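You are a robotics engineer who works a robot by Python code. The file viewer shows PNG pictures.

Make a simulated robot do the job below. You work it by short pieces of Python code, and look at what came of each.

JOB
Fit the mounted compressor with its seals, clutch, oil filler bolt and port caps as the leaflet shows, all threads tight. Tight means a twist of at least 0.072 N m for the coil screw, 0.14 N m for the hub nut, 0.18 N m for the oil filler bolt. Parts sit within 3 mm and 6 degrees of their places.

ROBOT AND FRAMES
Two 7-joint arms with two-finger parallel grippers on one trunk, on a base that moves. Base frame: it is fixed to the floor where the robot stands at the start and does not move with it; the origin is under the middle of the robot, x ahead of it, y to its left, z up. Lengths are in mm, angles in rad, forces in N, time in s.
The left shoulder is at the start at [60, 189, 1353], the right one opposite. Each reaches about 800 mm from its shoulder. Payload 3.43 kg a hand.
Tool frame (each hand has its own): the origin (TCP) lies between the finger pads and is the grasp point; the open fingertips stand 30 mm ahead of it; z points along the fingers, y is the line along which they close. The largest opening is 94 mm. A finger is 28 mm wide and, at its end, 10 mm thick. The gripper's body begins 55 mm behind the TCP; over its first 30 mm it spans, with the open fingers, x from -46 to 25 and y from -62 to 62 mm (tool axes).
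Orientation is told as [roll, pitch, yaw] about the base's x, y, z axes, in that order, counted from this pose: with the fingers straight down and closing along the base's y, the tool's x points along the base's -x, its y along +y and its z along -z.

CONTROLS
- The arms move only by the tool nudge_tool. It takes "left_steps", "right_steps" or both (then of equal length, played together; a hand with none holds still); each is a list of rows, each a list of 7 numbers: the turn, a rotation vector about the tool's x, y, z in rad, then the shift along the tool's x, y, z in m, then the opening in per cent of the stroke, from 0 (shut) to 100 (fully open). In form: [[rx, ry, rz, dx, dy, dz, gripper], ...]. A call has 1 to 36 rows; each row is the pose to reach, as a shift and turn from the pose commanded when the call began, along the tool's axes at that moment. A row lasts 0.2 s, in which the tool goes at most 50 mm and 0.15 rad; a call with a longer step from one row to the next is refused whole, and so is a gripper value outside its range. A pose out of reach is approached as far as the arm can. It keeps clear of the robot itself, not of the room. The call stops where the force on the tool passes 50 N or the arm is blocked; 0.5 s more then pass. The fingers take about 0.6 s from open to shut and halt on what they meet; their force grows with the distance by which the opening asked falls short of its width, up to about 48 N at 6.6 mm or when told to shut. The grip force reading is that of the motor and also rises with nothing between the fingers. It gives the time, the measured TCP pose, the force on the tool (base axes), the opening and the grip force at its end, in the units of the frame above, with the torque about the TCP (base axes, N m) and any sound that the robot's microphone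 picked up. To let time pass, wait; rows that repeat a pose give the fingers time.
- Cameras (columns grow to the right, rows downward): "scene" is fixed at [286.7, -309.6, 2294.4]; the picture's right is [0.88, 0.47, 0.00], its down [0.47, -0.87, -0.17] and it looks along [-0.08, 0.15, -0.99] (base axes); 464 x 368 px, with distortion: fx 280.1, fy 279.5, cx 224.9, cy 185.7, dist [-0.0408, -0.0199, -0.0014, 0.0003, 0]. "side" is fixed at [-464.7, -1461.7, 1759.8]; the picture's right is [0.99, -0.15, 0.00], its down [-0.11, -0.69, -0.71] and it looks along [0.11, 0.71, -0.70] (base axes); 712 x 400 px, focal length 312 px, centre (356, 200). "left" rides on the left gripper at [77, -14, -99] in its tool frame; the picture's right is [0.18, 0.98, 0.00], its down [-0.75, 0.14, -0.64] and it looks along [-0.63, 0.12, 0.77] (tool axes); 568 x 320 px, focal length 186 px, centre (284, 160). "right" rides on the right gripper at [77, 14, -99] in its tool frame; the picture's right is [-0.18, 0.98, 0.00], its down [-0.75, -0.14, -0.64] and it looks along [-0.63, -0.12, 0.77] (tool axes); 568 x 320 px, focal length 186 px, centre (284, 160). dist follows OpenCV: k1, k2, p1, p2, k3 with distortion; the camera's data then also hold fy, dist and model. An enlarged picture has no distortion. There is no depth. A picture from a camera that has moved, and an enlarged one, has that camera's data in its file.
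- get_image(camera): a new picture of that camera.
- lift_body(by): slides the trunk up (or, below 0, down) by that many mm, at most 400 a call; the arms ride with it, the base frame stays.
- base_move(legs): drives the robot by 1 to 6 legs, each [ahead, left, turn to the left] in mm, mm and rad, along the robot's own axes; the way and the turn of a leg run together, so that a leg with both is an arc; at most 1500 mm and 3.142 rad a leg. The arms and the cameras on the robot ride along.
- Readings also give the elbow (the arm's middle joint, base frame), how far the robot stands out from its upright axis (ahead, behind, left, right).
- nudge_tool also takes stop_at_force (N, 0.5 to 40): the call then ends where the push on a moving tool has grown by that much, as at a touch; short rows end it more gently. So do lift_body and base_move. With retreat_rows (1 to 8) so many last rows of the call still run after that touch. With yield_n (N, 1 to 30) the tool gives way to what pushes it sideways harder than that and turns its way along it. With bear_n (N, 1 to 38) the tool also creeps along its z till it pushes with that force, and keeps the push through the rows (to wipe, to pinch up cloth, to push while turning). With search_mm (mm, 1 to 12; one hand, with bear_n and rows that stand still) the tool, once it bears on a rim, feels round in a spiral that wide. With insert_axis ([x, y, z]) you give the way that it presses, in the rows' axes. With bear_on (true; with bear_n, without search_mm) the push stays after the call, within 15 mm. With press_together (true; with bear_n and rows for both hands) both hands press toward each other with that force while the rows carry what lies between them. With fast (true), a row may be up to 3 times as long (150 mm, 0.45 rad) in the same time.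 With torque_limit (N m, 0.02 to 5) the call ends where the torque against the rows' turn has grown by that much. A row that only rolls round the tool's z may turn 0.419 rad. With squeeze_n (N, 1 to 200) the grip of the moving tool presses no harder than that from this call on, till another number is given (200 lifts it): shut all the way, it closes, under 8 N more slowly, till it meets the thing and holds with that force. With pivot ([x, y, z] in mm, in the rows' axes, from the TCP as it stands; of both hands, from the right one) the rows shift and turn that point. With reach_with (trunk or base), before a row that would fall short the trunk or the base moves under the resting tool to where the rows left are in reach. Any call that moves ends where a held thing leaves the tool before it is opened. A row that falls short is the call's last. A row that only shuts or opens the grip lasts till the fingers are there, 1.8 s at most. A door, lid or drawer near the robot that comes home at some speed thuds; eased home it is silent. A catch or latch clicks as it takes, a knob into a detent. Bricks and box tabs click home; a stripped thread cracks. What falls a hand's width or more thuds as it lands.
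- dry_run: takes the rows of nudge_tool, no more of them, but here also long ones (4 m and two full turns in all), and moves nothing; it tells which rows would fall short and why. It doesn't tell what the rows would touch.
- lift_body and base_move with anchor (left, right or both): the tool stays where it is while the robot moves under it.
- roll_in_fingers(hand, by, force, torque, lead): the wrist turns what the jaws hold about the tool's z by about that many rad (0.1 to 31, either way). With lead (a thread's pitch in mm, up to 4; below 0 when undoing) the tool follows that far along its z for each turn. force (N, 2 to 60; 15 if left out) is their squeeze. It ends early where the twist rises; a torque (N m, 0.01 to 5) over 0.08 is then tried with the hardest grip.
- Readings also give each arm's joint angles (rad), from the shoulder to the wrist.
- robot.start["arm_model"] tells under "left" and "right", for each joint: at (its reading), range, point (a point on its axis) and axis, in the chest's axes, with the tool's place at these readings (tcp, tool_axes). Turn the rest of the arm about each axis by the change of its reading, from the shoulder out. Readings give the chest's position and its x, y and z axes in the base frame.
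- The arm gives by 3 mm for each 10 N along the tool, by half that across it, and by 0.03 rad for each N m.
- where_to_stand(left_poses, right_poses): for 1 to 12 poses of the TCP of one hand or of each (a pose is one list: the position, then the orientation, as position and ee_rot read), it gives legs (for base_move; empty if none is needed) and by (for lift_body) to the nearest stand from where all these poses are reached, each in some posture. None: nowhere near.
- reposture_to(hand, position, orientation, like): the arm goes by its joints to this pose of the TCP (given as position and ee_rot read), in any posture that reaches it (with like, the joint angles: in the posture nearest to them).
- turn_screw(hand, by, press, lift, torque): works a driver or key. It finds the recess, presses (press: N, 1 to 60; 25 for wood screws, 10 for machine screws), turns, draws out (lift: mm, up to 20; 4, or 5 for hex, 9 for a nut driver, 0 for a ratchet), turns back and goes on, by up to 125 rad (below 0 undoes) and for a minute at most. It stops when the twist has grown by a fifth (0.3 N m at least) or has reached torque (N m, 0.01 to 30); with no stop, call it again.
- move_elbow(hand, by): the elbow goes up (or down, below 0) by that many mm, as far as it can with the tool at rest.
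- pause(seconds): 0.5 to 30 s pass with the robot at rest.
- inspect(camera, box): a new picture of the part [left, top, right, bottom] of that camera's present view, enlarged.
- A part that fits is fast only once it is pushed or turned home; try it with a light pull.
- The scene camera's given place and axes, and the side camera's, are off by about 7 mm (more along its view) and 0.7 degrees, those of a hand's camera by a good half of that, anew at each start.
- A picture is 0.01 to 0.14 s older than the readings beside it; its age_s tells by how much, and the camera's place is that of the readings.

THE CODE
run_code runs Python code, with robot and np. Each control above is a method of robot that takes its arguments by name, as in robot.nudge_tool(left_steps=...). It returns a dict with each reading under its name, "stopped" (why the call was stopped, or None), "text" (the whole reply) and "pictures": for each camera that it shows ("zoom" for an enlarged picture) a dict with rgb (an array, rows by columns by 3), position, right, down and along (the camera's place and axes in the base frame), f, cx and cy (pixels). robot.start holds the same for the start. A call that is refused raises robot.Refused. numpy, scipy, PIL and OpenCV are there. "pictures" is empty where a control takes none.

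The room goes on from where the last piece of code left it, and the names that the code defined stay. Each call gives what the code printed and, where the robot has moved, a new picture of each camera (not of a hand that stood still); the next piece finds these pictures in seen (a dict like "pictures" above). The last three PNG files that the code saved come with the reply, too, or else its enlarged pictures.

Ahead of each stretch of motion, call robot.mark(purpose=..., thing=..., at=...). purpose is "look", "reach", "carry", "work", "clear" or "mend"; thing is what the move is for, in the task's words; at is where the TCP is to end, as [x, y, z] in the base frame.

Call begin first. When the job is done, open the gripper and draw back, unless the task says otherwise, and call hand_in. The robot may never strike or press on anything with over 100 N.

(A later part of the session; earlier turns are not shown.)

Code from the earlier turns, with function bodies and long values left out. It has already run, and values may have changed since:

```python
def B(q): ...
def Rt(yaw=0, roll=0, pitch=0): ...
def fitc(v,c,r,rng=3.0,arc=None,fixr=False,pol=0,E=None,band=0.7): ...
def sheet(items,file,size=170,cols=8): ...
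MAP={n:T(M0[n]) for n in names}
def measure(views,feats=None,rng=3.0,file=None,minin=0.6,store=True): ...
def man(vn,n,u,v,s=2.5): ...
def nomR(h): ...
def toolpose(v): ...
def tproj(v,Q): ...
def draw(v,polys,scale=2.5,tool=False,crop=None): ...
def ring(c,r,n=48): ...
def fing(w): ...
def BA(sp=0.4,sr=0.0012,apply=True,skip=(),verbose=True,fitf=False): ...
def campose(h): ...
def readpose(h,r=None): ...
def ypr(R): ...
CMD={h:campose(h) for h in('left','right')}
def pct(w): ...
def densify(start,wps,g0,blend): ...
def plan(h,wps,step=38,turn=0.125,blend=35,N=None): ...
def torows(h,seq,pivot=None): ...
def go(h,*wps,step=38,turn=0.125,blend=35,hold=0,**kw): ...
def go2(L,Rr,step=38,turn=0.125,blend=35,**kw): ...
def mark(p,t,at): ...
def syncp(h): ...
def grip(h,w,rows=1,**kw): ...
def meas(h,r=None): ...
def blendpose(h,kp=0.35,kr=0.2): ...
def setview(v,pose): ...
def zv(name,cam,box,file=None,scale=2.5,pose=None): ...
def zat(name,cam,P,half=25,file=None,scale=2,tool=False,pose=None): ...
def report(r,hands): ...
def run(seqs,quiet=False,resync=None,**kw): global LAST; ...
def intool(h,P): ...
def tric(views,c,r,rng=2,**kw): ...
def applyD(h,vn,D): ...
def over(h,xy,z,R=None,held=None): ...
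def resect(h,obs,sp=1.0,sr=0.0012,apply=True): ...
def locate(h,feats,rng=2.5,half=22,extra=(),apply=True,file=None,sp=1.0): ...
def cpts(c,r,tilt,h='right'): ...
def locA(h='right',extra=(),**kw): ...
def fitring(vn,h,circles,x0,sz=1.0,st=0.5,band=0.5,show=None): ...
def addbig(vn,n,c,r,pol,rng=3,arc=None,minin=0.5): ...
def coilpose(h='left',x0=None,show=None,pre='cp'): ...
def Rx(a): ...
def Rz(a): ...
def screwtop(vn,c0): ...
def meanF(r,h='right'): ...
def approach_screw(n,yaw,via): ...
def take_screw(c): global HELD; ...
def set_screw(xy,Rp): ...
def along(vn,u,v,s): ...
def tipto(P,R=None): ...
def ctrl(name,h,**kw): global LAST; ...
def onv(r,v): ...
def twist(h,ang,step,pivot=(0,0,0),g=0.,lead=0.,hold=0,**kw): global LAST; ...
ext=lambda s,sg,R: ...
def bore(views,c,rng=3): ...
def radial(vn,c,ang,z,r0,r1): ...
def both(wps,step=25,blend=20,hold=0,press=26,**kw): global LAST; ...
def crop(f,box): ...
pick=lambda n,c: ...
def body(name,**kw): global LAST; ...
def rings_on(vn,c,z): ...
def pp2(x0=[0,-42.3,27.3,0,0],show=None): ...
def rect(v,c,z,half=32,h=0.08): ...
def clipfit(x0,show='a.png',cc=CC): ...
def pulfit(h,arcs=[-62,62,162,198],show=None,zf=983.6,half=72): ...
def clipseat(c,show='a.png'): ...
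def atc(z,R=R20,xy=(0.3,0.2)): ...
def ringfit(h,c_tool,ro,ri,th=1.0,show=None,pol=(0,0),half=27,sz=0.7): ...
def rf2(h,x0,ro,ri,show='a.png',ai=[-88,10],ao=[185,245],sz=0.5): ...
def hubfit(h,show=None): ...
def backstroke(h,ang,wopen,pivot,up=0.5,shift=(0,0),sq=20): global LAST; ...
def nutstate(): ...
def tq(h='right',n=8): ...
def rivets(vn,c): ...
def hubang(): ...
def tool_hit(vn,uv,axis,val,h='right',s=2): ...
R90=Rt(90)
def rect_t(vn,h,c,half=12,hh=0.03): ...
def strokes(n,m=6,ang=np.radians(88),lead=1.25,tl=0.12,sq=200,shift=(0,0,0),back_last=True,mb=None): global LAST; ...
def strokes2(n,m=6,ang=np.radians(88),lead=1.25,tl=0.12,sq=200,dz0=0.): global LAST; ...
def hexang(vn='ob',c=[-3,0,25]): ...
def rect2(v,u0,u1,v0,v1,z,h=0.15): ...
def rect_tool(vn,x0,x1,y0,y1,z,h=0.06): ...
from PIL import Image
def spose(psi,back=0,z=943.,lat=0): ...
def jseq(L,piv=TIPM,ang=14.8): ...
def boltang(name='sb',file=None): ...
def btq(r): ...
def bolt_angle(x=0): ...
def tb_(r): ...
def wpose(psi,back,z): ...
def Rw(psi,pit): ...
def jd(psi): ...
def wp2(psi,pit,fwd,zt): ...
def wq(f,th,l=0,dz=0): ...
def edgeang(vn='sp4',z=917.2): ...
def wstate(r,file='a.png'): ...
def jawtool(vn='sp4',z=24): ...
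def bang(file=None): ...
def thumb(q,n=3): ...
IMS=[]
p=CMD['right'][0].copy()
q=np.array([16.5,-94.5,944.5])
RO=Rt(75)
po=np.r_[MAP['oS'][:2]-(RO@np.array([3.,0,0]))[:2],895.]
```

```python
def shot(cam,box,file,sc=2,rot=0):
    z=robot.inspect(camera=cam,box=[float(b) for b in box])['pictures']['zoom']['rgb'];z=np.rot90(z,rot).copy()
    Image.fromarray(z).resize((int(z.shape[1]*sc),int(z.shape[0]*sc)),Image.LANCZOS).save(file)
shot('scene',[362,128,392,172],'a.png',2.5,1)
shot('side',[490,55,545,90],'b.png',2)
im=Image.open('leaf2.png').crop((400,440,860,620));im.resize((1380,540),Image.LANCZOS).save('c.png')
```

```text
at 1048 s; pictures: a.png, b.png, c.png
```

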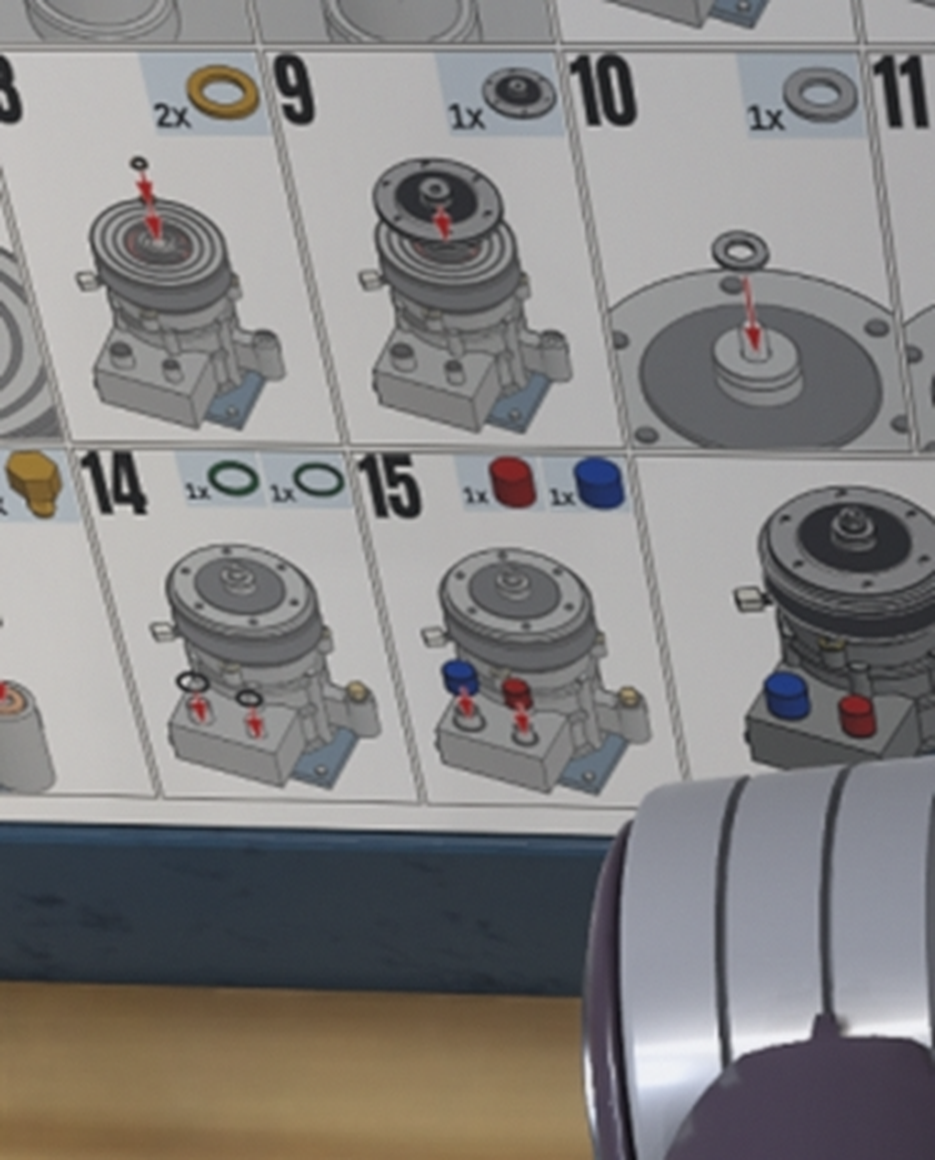

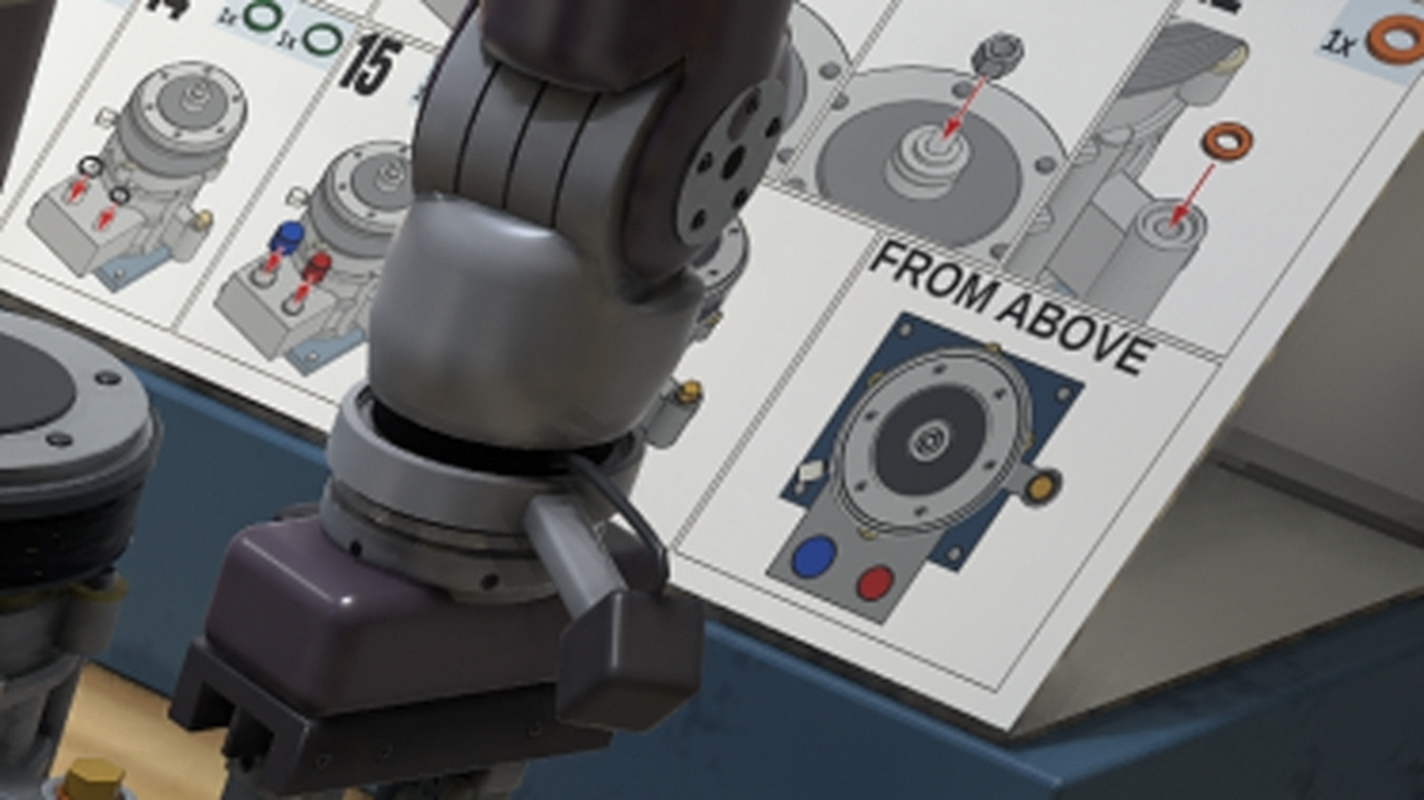

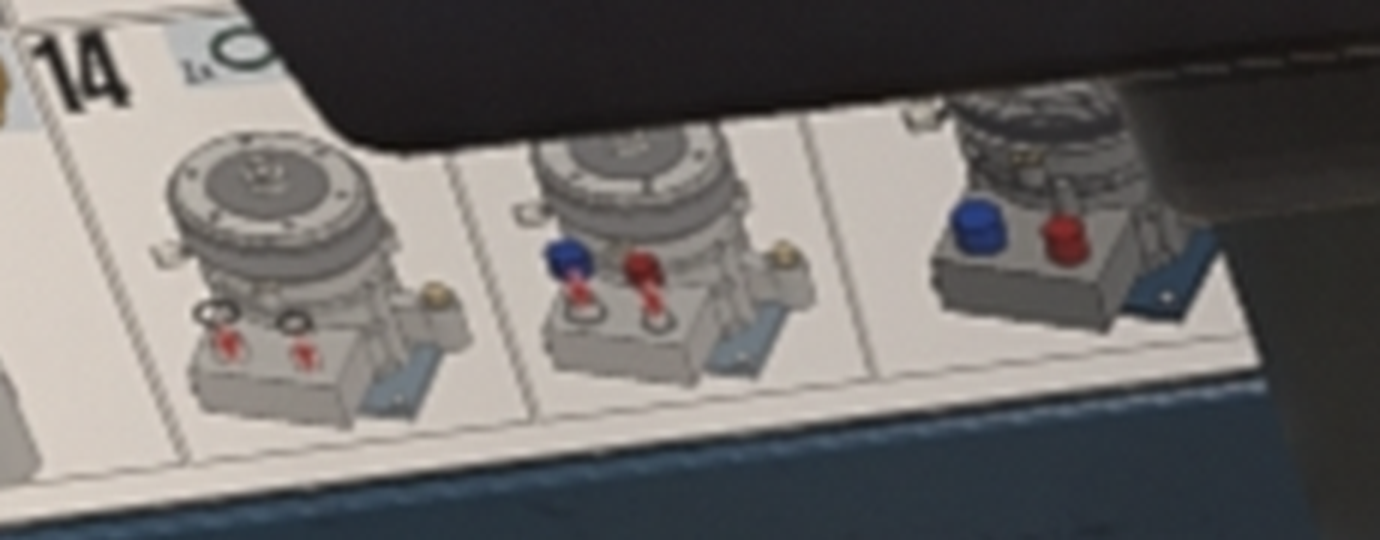

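```python
cS=np.array([-10.76,-169.4,865.6]);po=np.r_[cS[:2]-(RO@np.array([2.5,0,0]))[:2],893.6]
r=run({'right':[(po+[0,0,d],RO,pct(33)) for d in (9.5,5,1.8,0,0)]},stop_at_force=4)
r=run({'right':[(po,RO,0.)]*2},squeeze_n=10)
zat('rg','right',[2.5,0,28],27,'a.png',tool=True)
Image.fromarray(rect_t('rg','right',[2.5,0,28],half=18,hh=0.045)).save('b.png')
zat('ss','side',[-12,-175,868],9,'c.png')
```

```text
right at [ -10.4  -167.57  894.26] [ 0.27 -0.1  75.19] | -cmd [-0.29 -0.59  0.66] | F [ 0.74 -0.31 -0.4 ] Tq [0.0, 0.0, -0.02] w 32.7 g 0.1
NOTE None ['stops so far: 1, the hardest at 51 N']
right at [ -11.65 -167.34  894.04] [ 0.29 -0.13 74.82] | -cmd [-1.54 -0.35  0.44] | F [-3.03 -0.23 -0.3 ] Tq [-0.021, 0.052, 0.02] w 23.5 g 11.9
NOTE None ['stops so far: 1, the hardest at 51 N']
at 1051 s; pictures: scene, right, side, a.png, b.png, c.png
```

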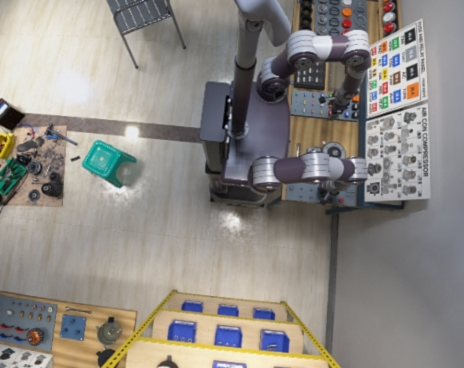

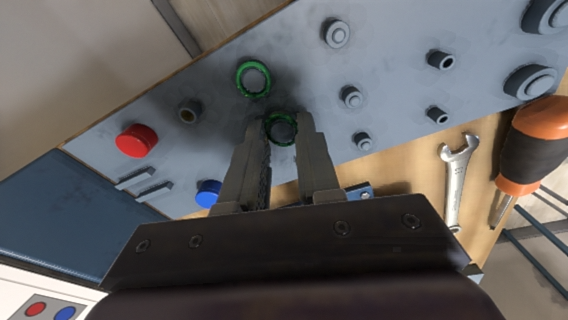

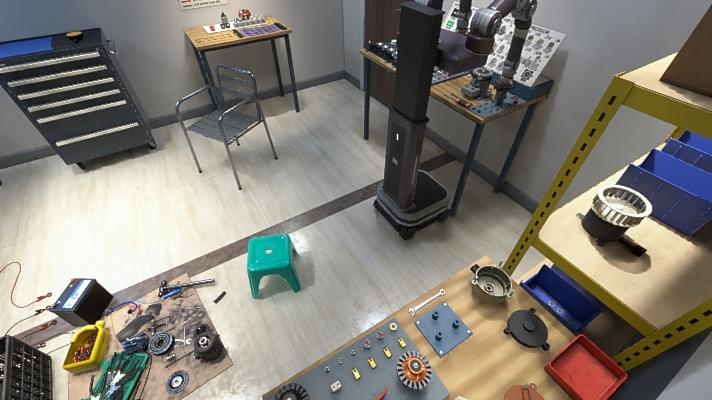

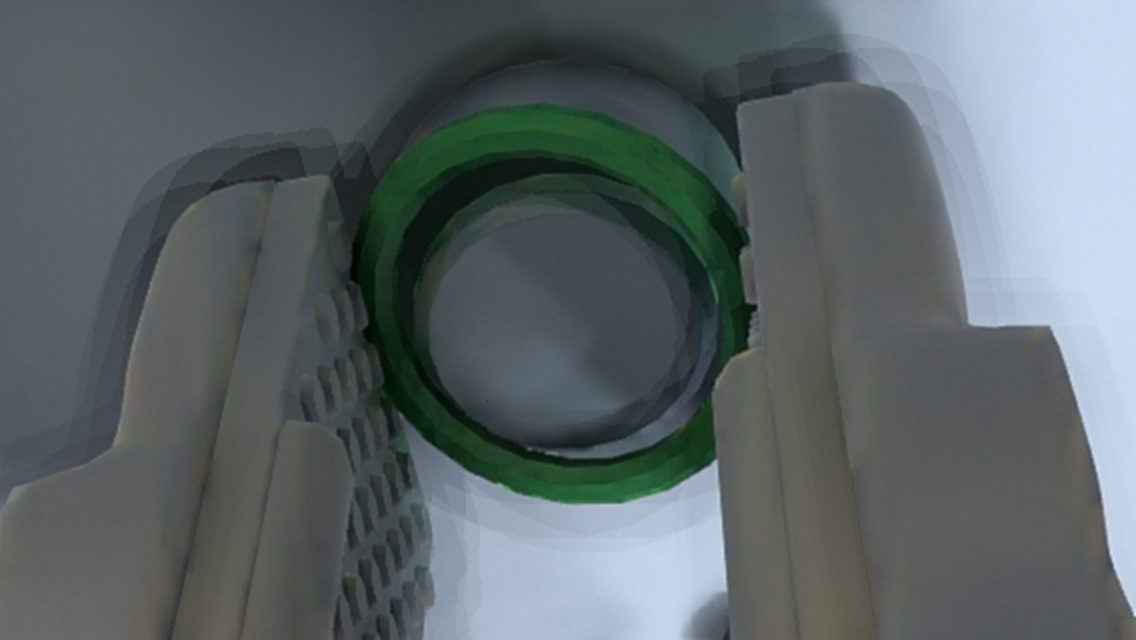

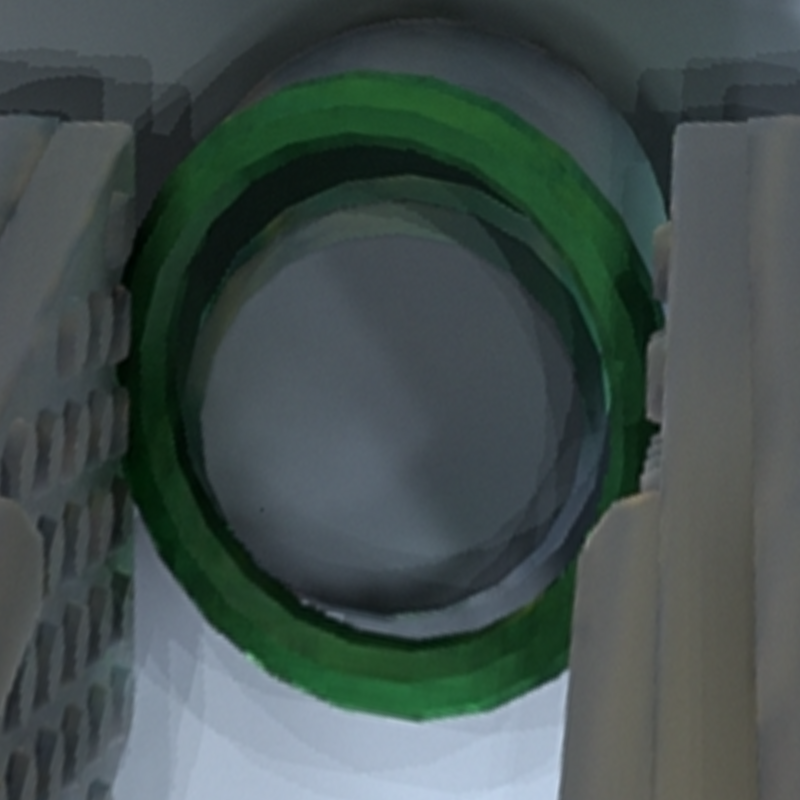

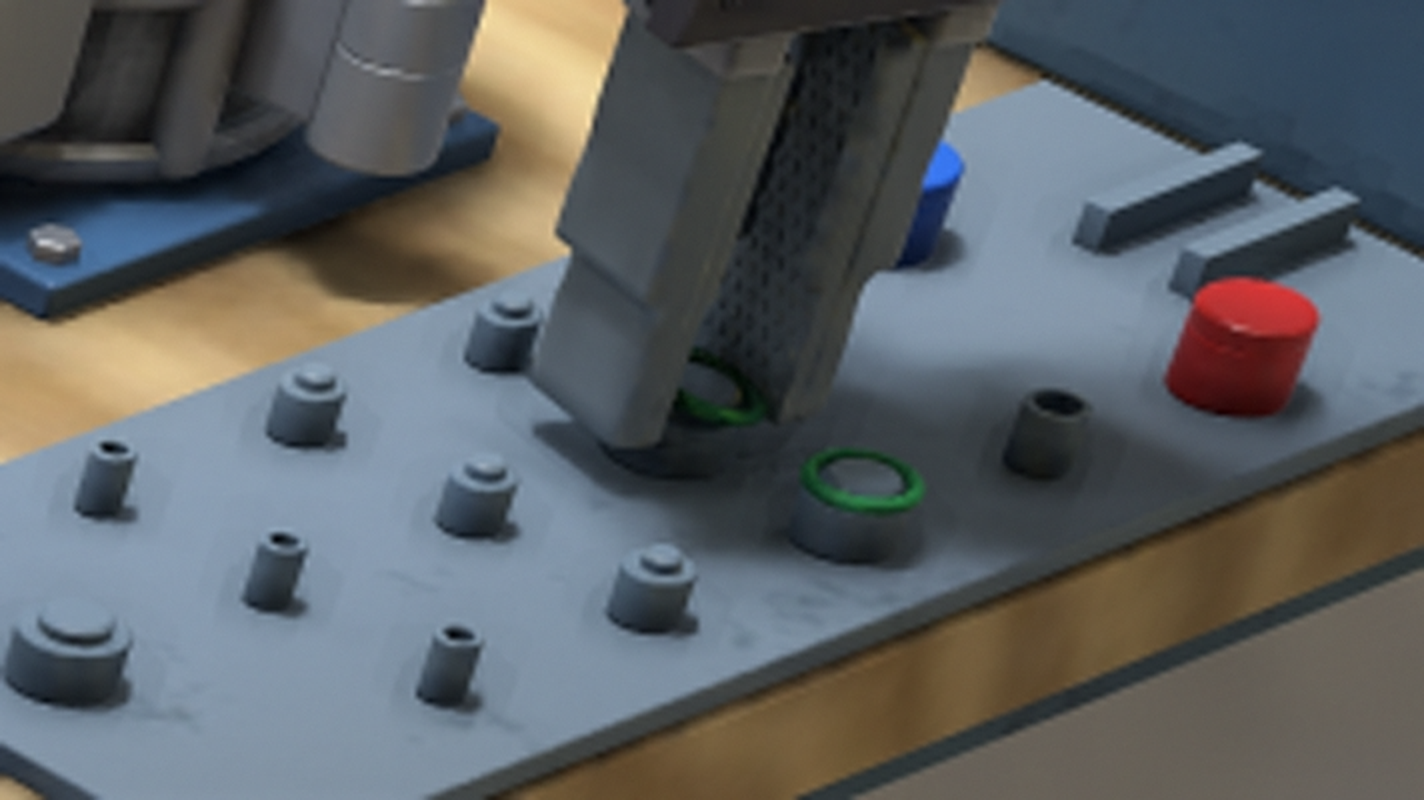

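```python
p1=po+[-0.9,-0.1,0]
r=run({'right':[(p1,RO,pct(24.4))]*3})
zat('rg','right',[2.5,0,28],27,tool=True);i0=rect_t('rg','right',[2.5,0,28],half=18,hh=0.05)
mark('carry','large O-ring',B([0,0,0])*0+np.array([-84,23.9,942]))
r=run({'right':[(p1+[0,0,d],RO,pct(24.4)) for d in (1.5,4,7,9)]})
zat('rg','right',[2.5,0,28],27,'a.png',tool=True)
Image.fromarray(np.hstack([i0,rect_t('rg','right',[2.5,0,28],half=18,hh=0.05)])).save('b.png')
zat('ss','side',[-12,-175,868],9,'c.png')
```

```text
right at [ -11.54 -166.98  894.07] [ 0.29 -0.11 74.81] | -cmd [-0.53  0.11  0.47] | F [-0.63  0.81  0.6 ] Tq [-0.009, 0.004, 0.0] w 24.5 g 0.2
NOTE None ['stops so far: 1, the hardest at 51 N']
right at [ -11.49 -167.15  903.29] [ 0.21 -0.08 74.8 ] | -cmd [-0.48 -0.07  0.69] | F [ 0.46 -0.2   0.  ] Tq [0.005, -0.013, -0.04] w 24.5 g 0.7
NOTE None ['stops so far: 1, the hardest at 51 N']
at 1053 s; pictures: scene, right, side, a.png, b.png, c.png
```

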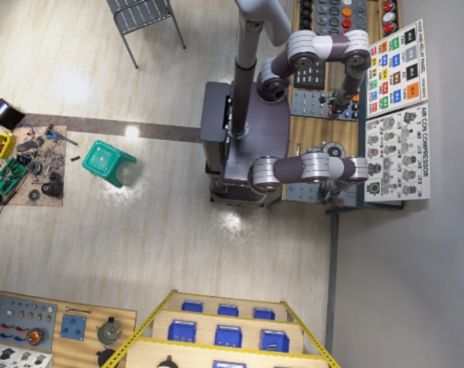

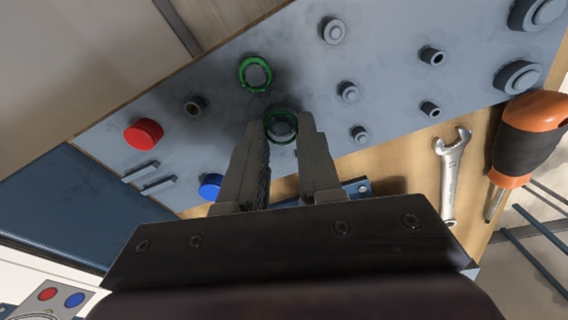

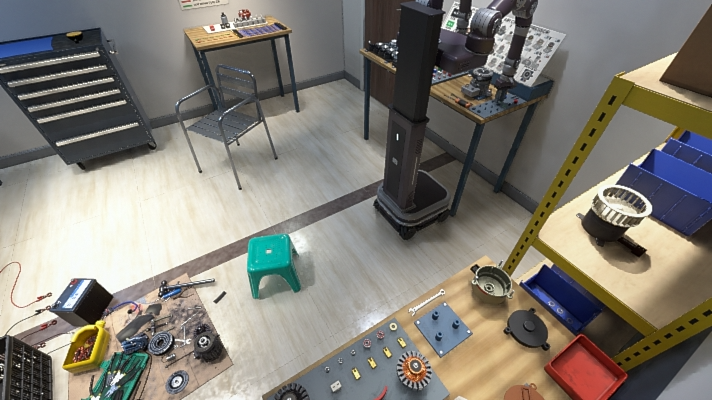

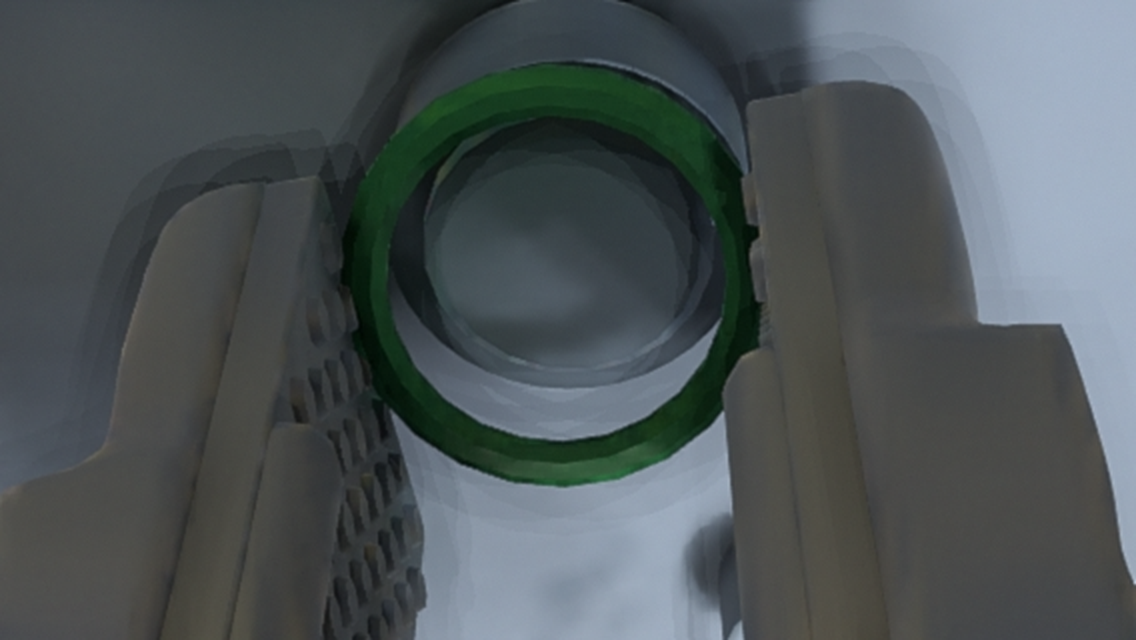

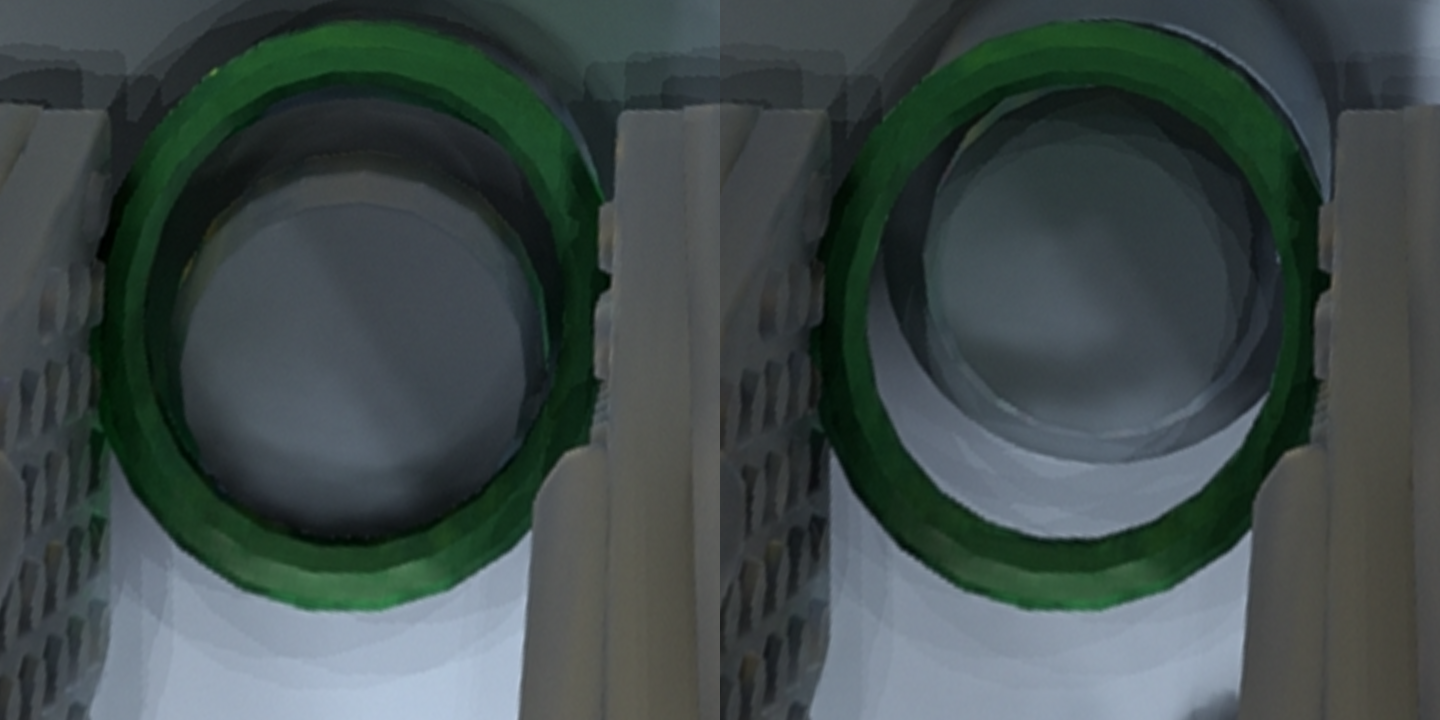

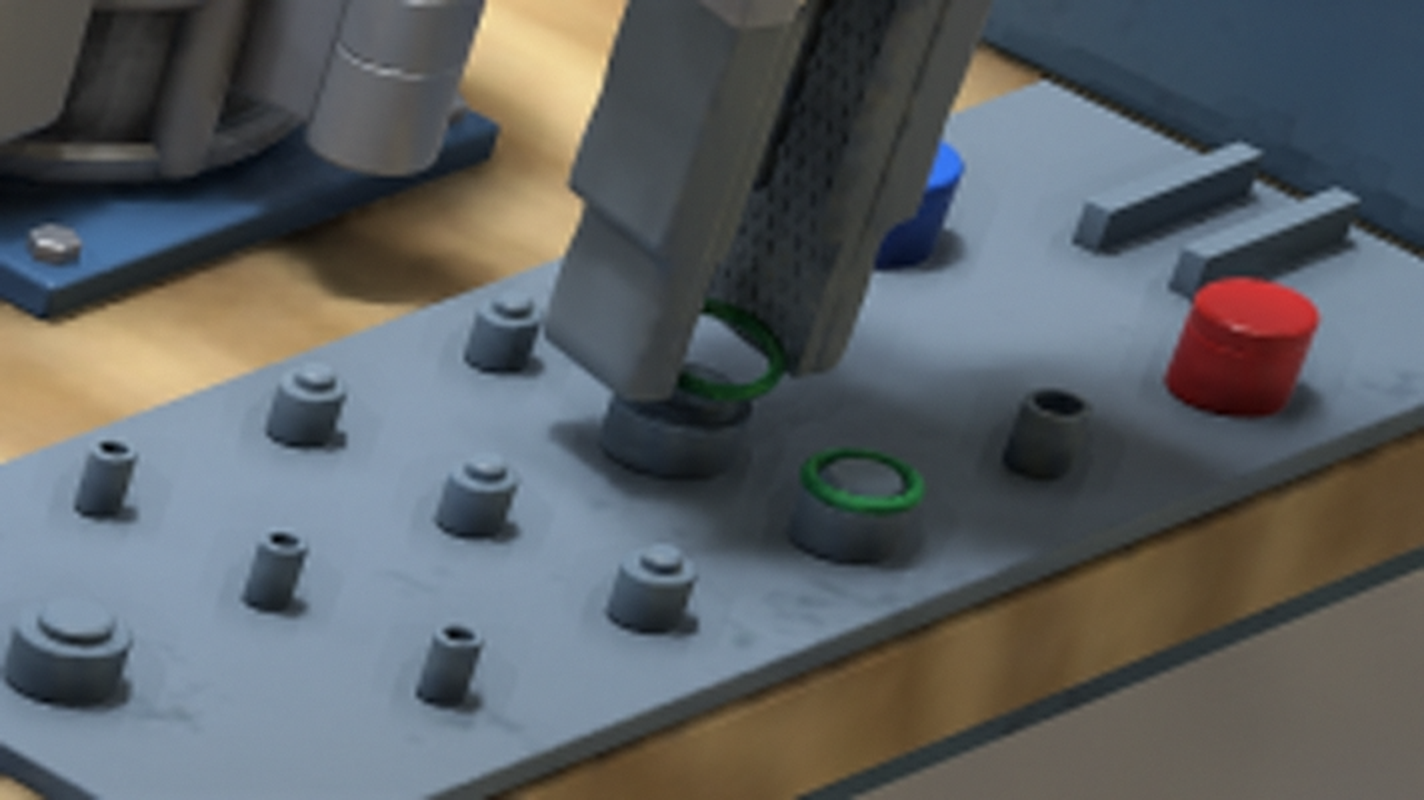

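```python
HELD=np.array([4.4,0,28.]);R00_=Rt(0);gO=pct(24.4)
pS=MAP['pS'];ps=over('right',pS,958.5,R00_);print(ps)
WP=[(p1+[0,0,45],RO,gO),([-75,-145,968],Rt(50),gO),([-112,-60,972],Rt(15),gO),([-100,14,970],R00_,gO),(ps+[-1,0,5],R00_,gO),(ps,R00_,gO)]
s=plan('right',WP,step=30,blend=18)
for p,R,g_ in s[::2]:
    cs=p+np.array([[x,y,0] for x in(-14,14) for y in(-28,-12,12,28)])@R.T;print(p.round(0),ypr(R)[2].round(0),np.hypot(*cs[:,:2].T).min().round(0),end=' | ')
mark('carry','large O-ring',over('right',pS,942,R00_))
r=go('right',*WP,step=30,blend=18)
zat('rg','right',[2.5,0,31],27,'a.png',tool=True)
Image.fromarray(rect_t('rg','right',[2.5,0,28],half=18,hh=0.05)).save('b.png')
zat('ss','side',[-86,10,925],9,'c.png')
```

```text
[-82.1   23.86 958.5 ]
[ -11. -167.  918.] 75.0 150.0 | [ -35. -159.  949.] 66.0 145.0 | [ -68. -146.  965.] 52.0 143.0 | [ -87. -117.  969.] 39.0 128.0 | [-101.  -84.  971.] 25.0 114.0 | [-109.  -45.  972.] 12.0 103.0 | [-100.   11.  970.] 1.0 86.0 | [-82.  24. 958.] 0.0 68.0 | right at [-84.06  23.97 958.88] [-0.19  0.24  0.17] | -cmd [-1.96  0.11  0.38] | F [-0.58 -0.08 -0.2 ] Tq [0.028, -0.012, 0.01] w 24.5 g 0.7
NOTE None ['stops so far: 1, the hardest at 51 N']
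at 1056 s; pictures: scene, right, side, a.png, b.png, c.png
```

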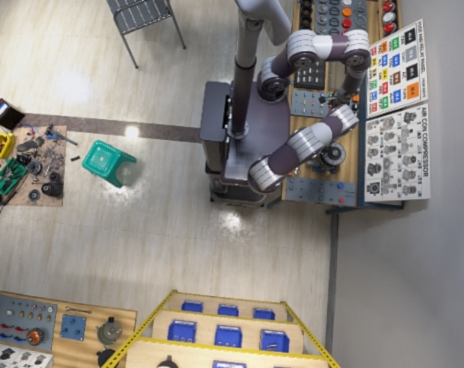

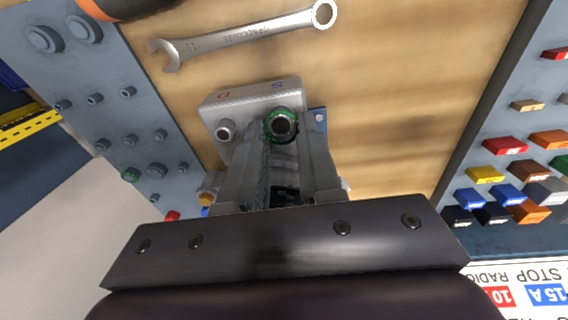

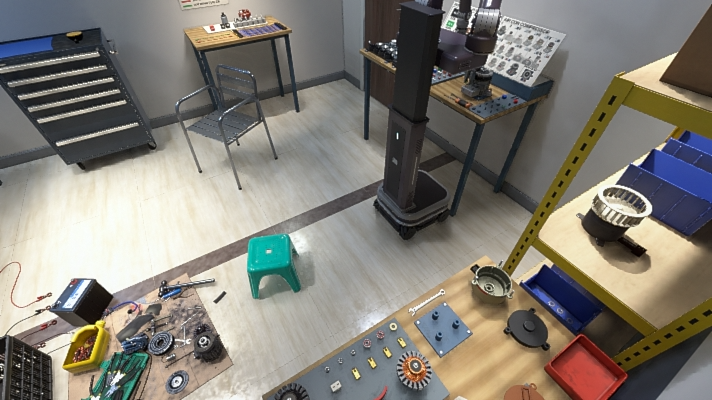

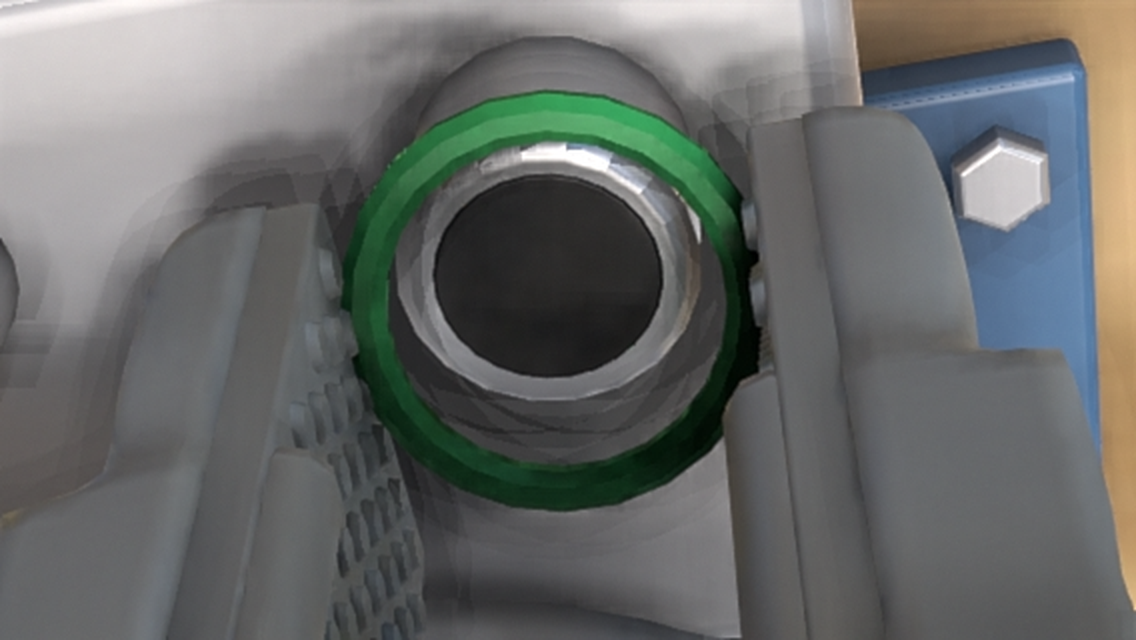

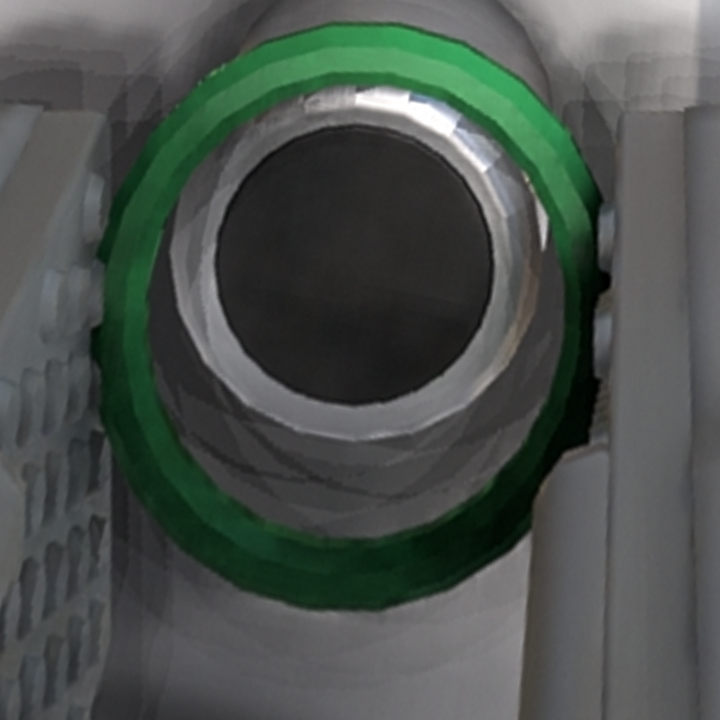

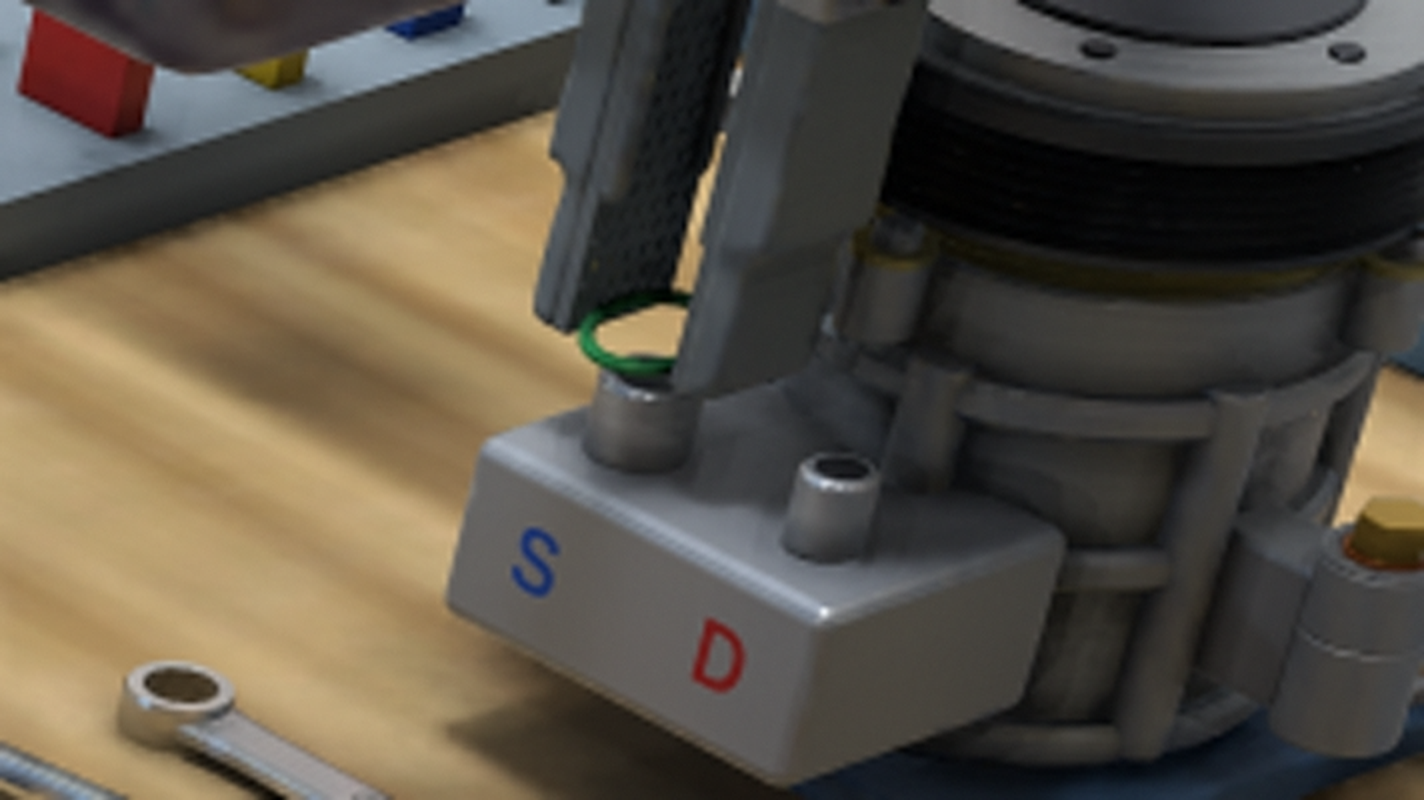

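```python
c=CMD['right'][0]+np.array([1.25,-0.85,0])
r=run({'right':[(np.r_[c[:2],z],R00_,gO) for z in (957.2,955.6,954,952.4,950.8,949.6)]},stop_at_force=2.5)
zat('rg','right',[2.5,0,28],27,'a.png',tool=True)
Image.fromarray(rect_t('rg','right',[2.5,0,28],half=18,hh=0.05)).save('b.png')
zat('ss','side',[-86,10,925],9,'c.png')
```

```text
right at [-81.39  23.4  950.14] [-0.15  0.2   0.23] | -cmd [-0.54  0.39  0.54] | F [-0.45 -0.03 -0.3 ] Tq [0.021, 0.024, -0.01] w 24.5 g 0.8
NOTE None ['stops so far: 1, the hardest at 51 N']
at 1058 s; pictures: scene, right, side, a.png, b.png, c.png
```

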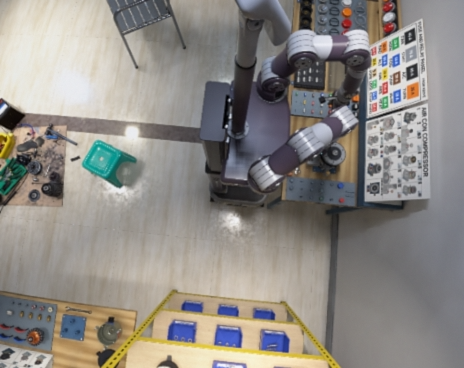

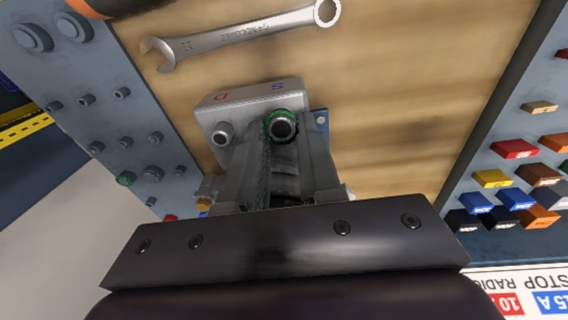

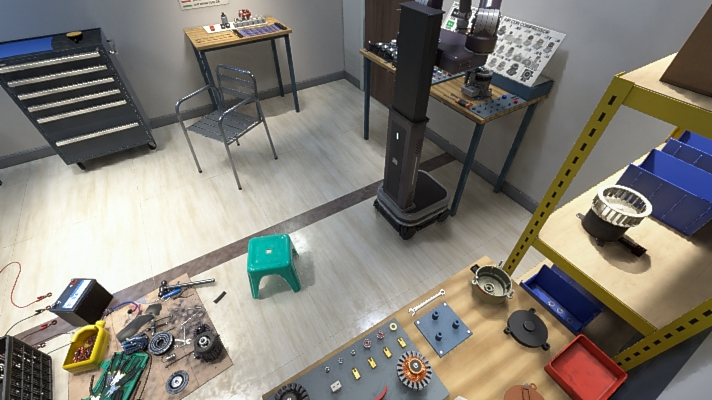

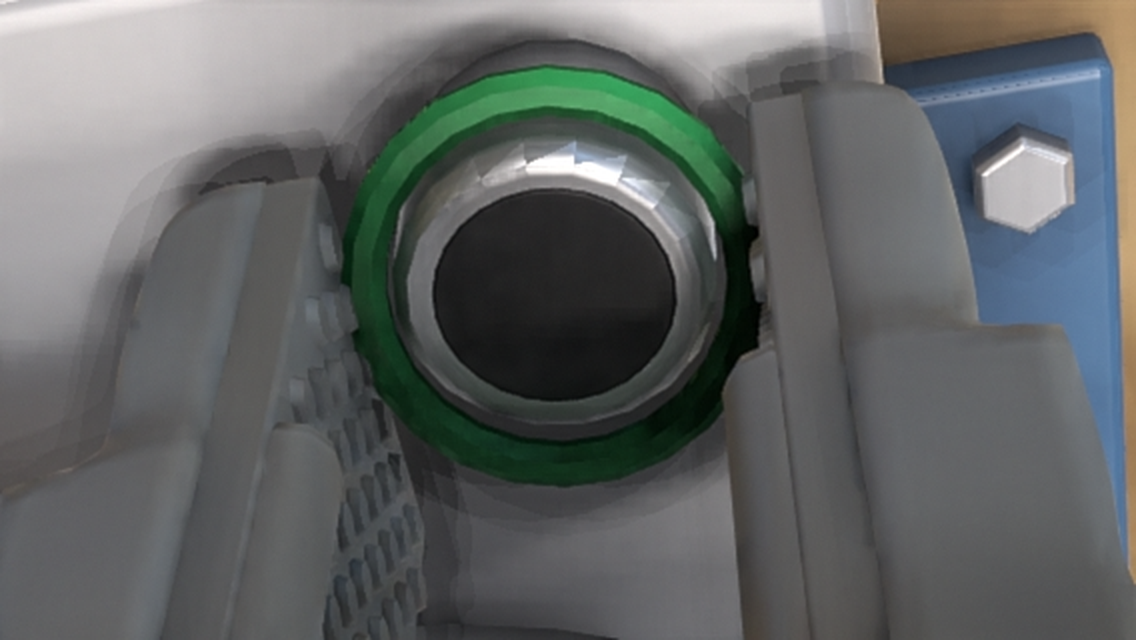

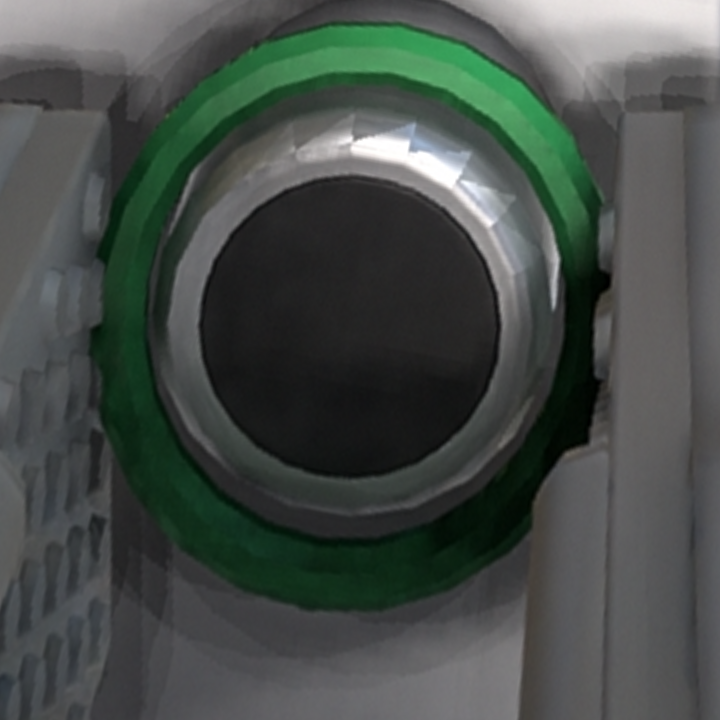

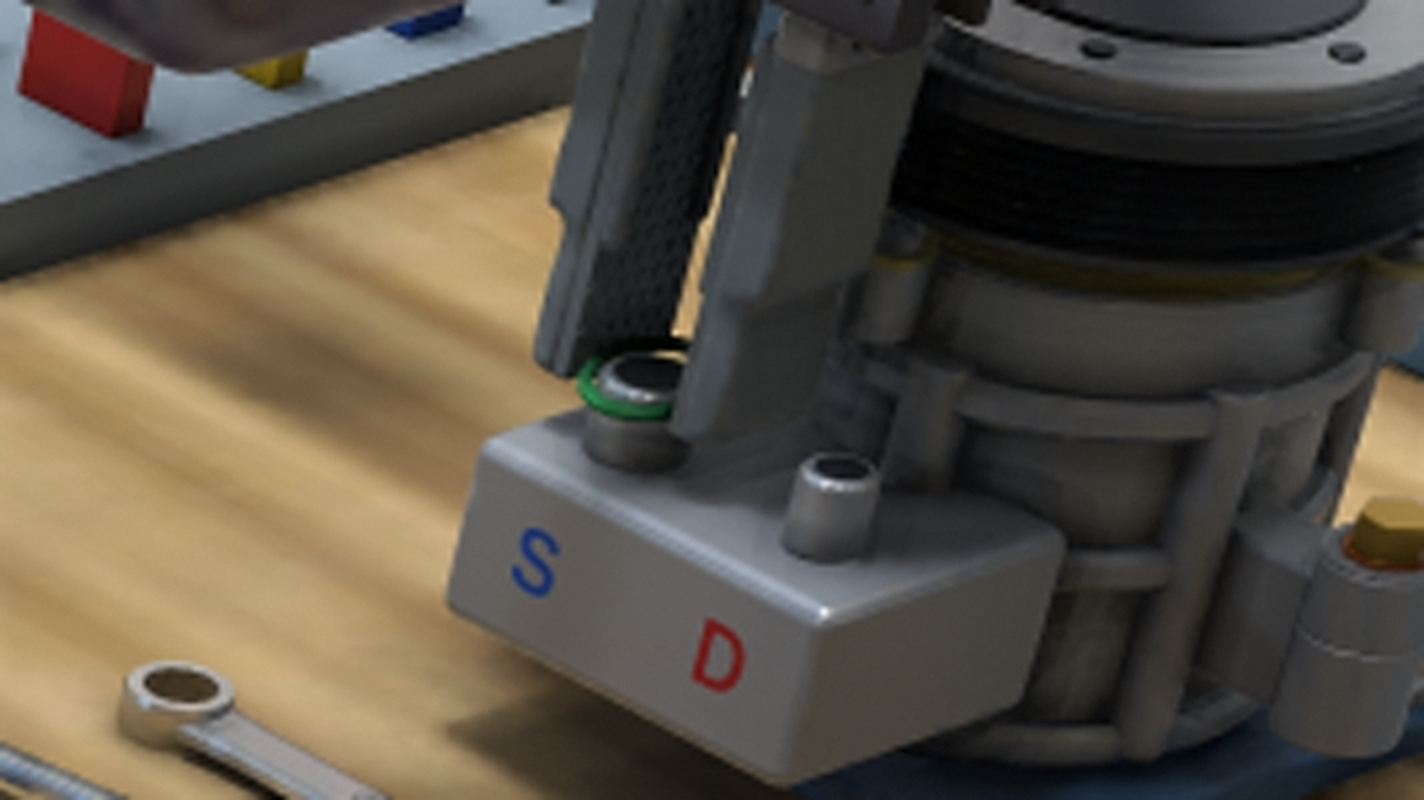

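```python
c=CMD['right'][0]+np.array([-0.3,-0.15,0])
r=run({'right':[(np.r_[c[:2],z],R00_,gO) for z in (947.6,945.6,944.2,943.2,942.4,941.6,940.8,940,939.2)]},stop_at_force=2.5)
zat('rg','right',[2.5,0,28],27,'a.png',tool=True)
zat('ss','side',[-86,10,920],9,'c.png')
```

```text
right at [-81.86  23.45 939.47] [-0.15  0.17  0.22] | -cmd [-0.71  0.59  0.27] | F [-0.08 -0.95  1.5 ] Tq [0.022, 0.001, -0.04] w 24.4 g 0.0
NOTE None ['stops so far: 1, the hardest at 51 N']
at 1060 s; pictures: scene, right, side, a.png, c.png
```

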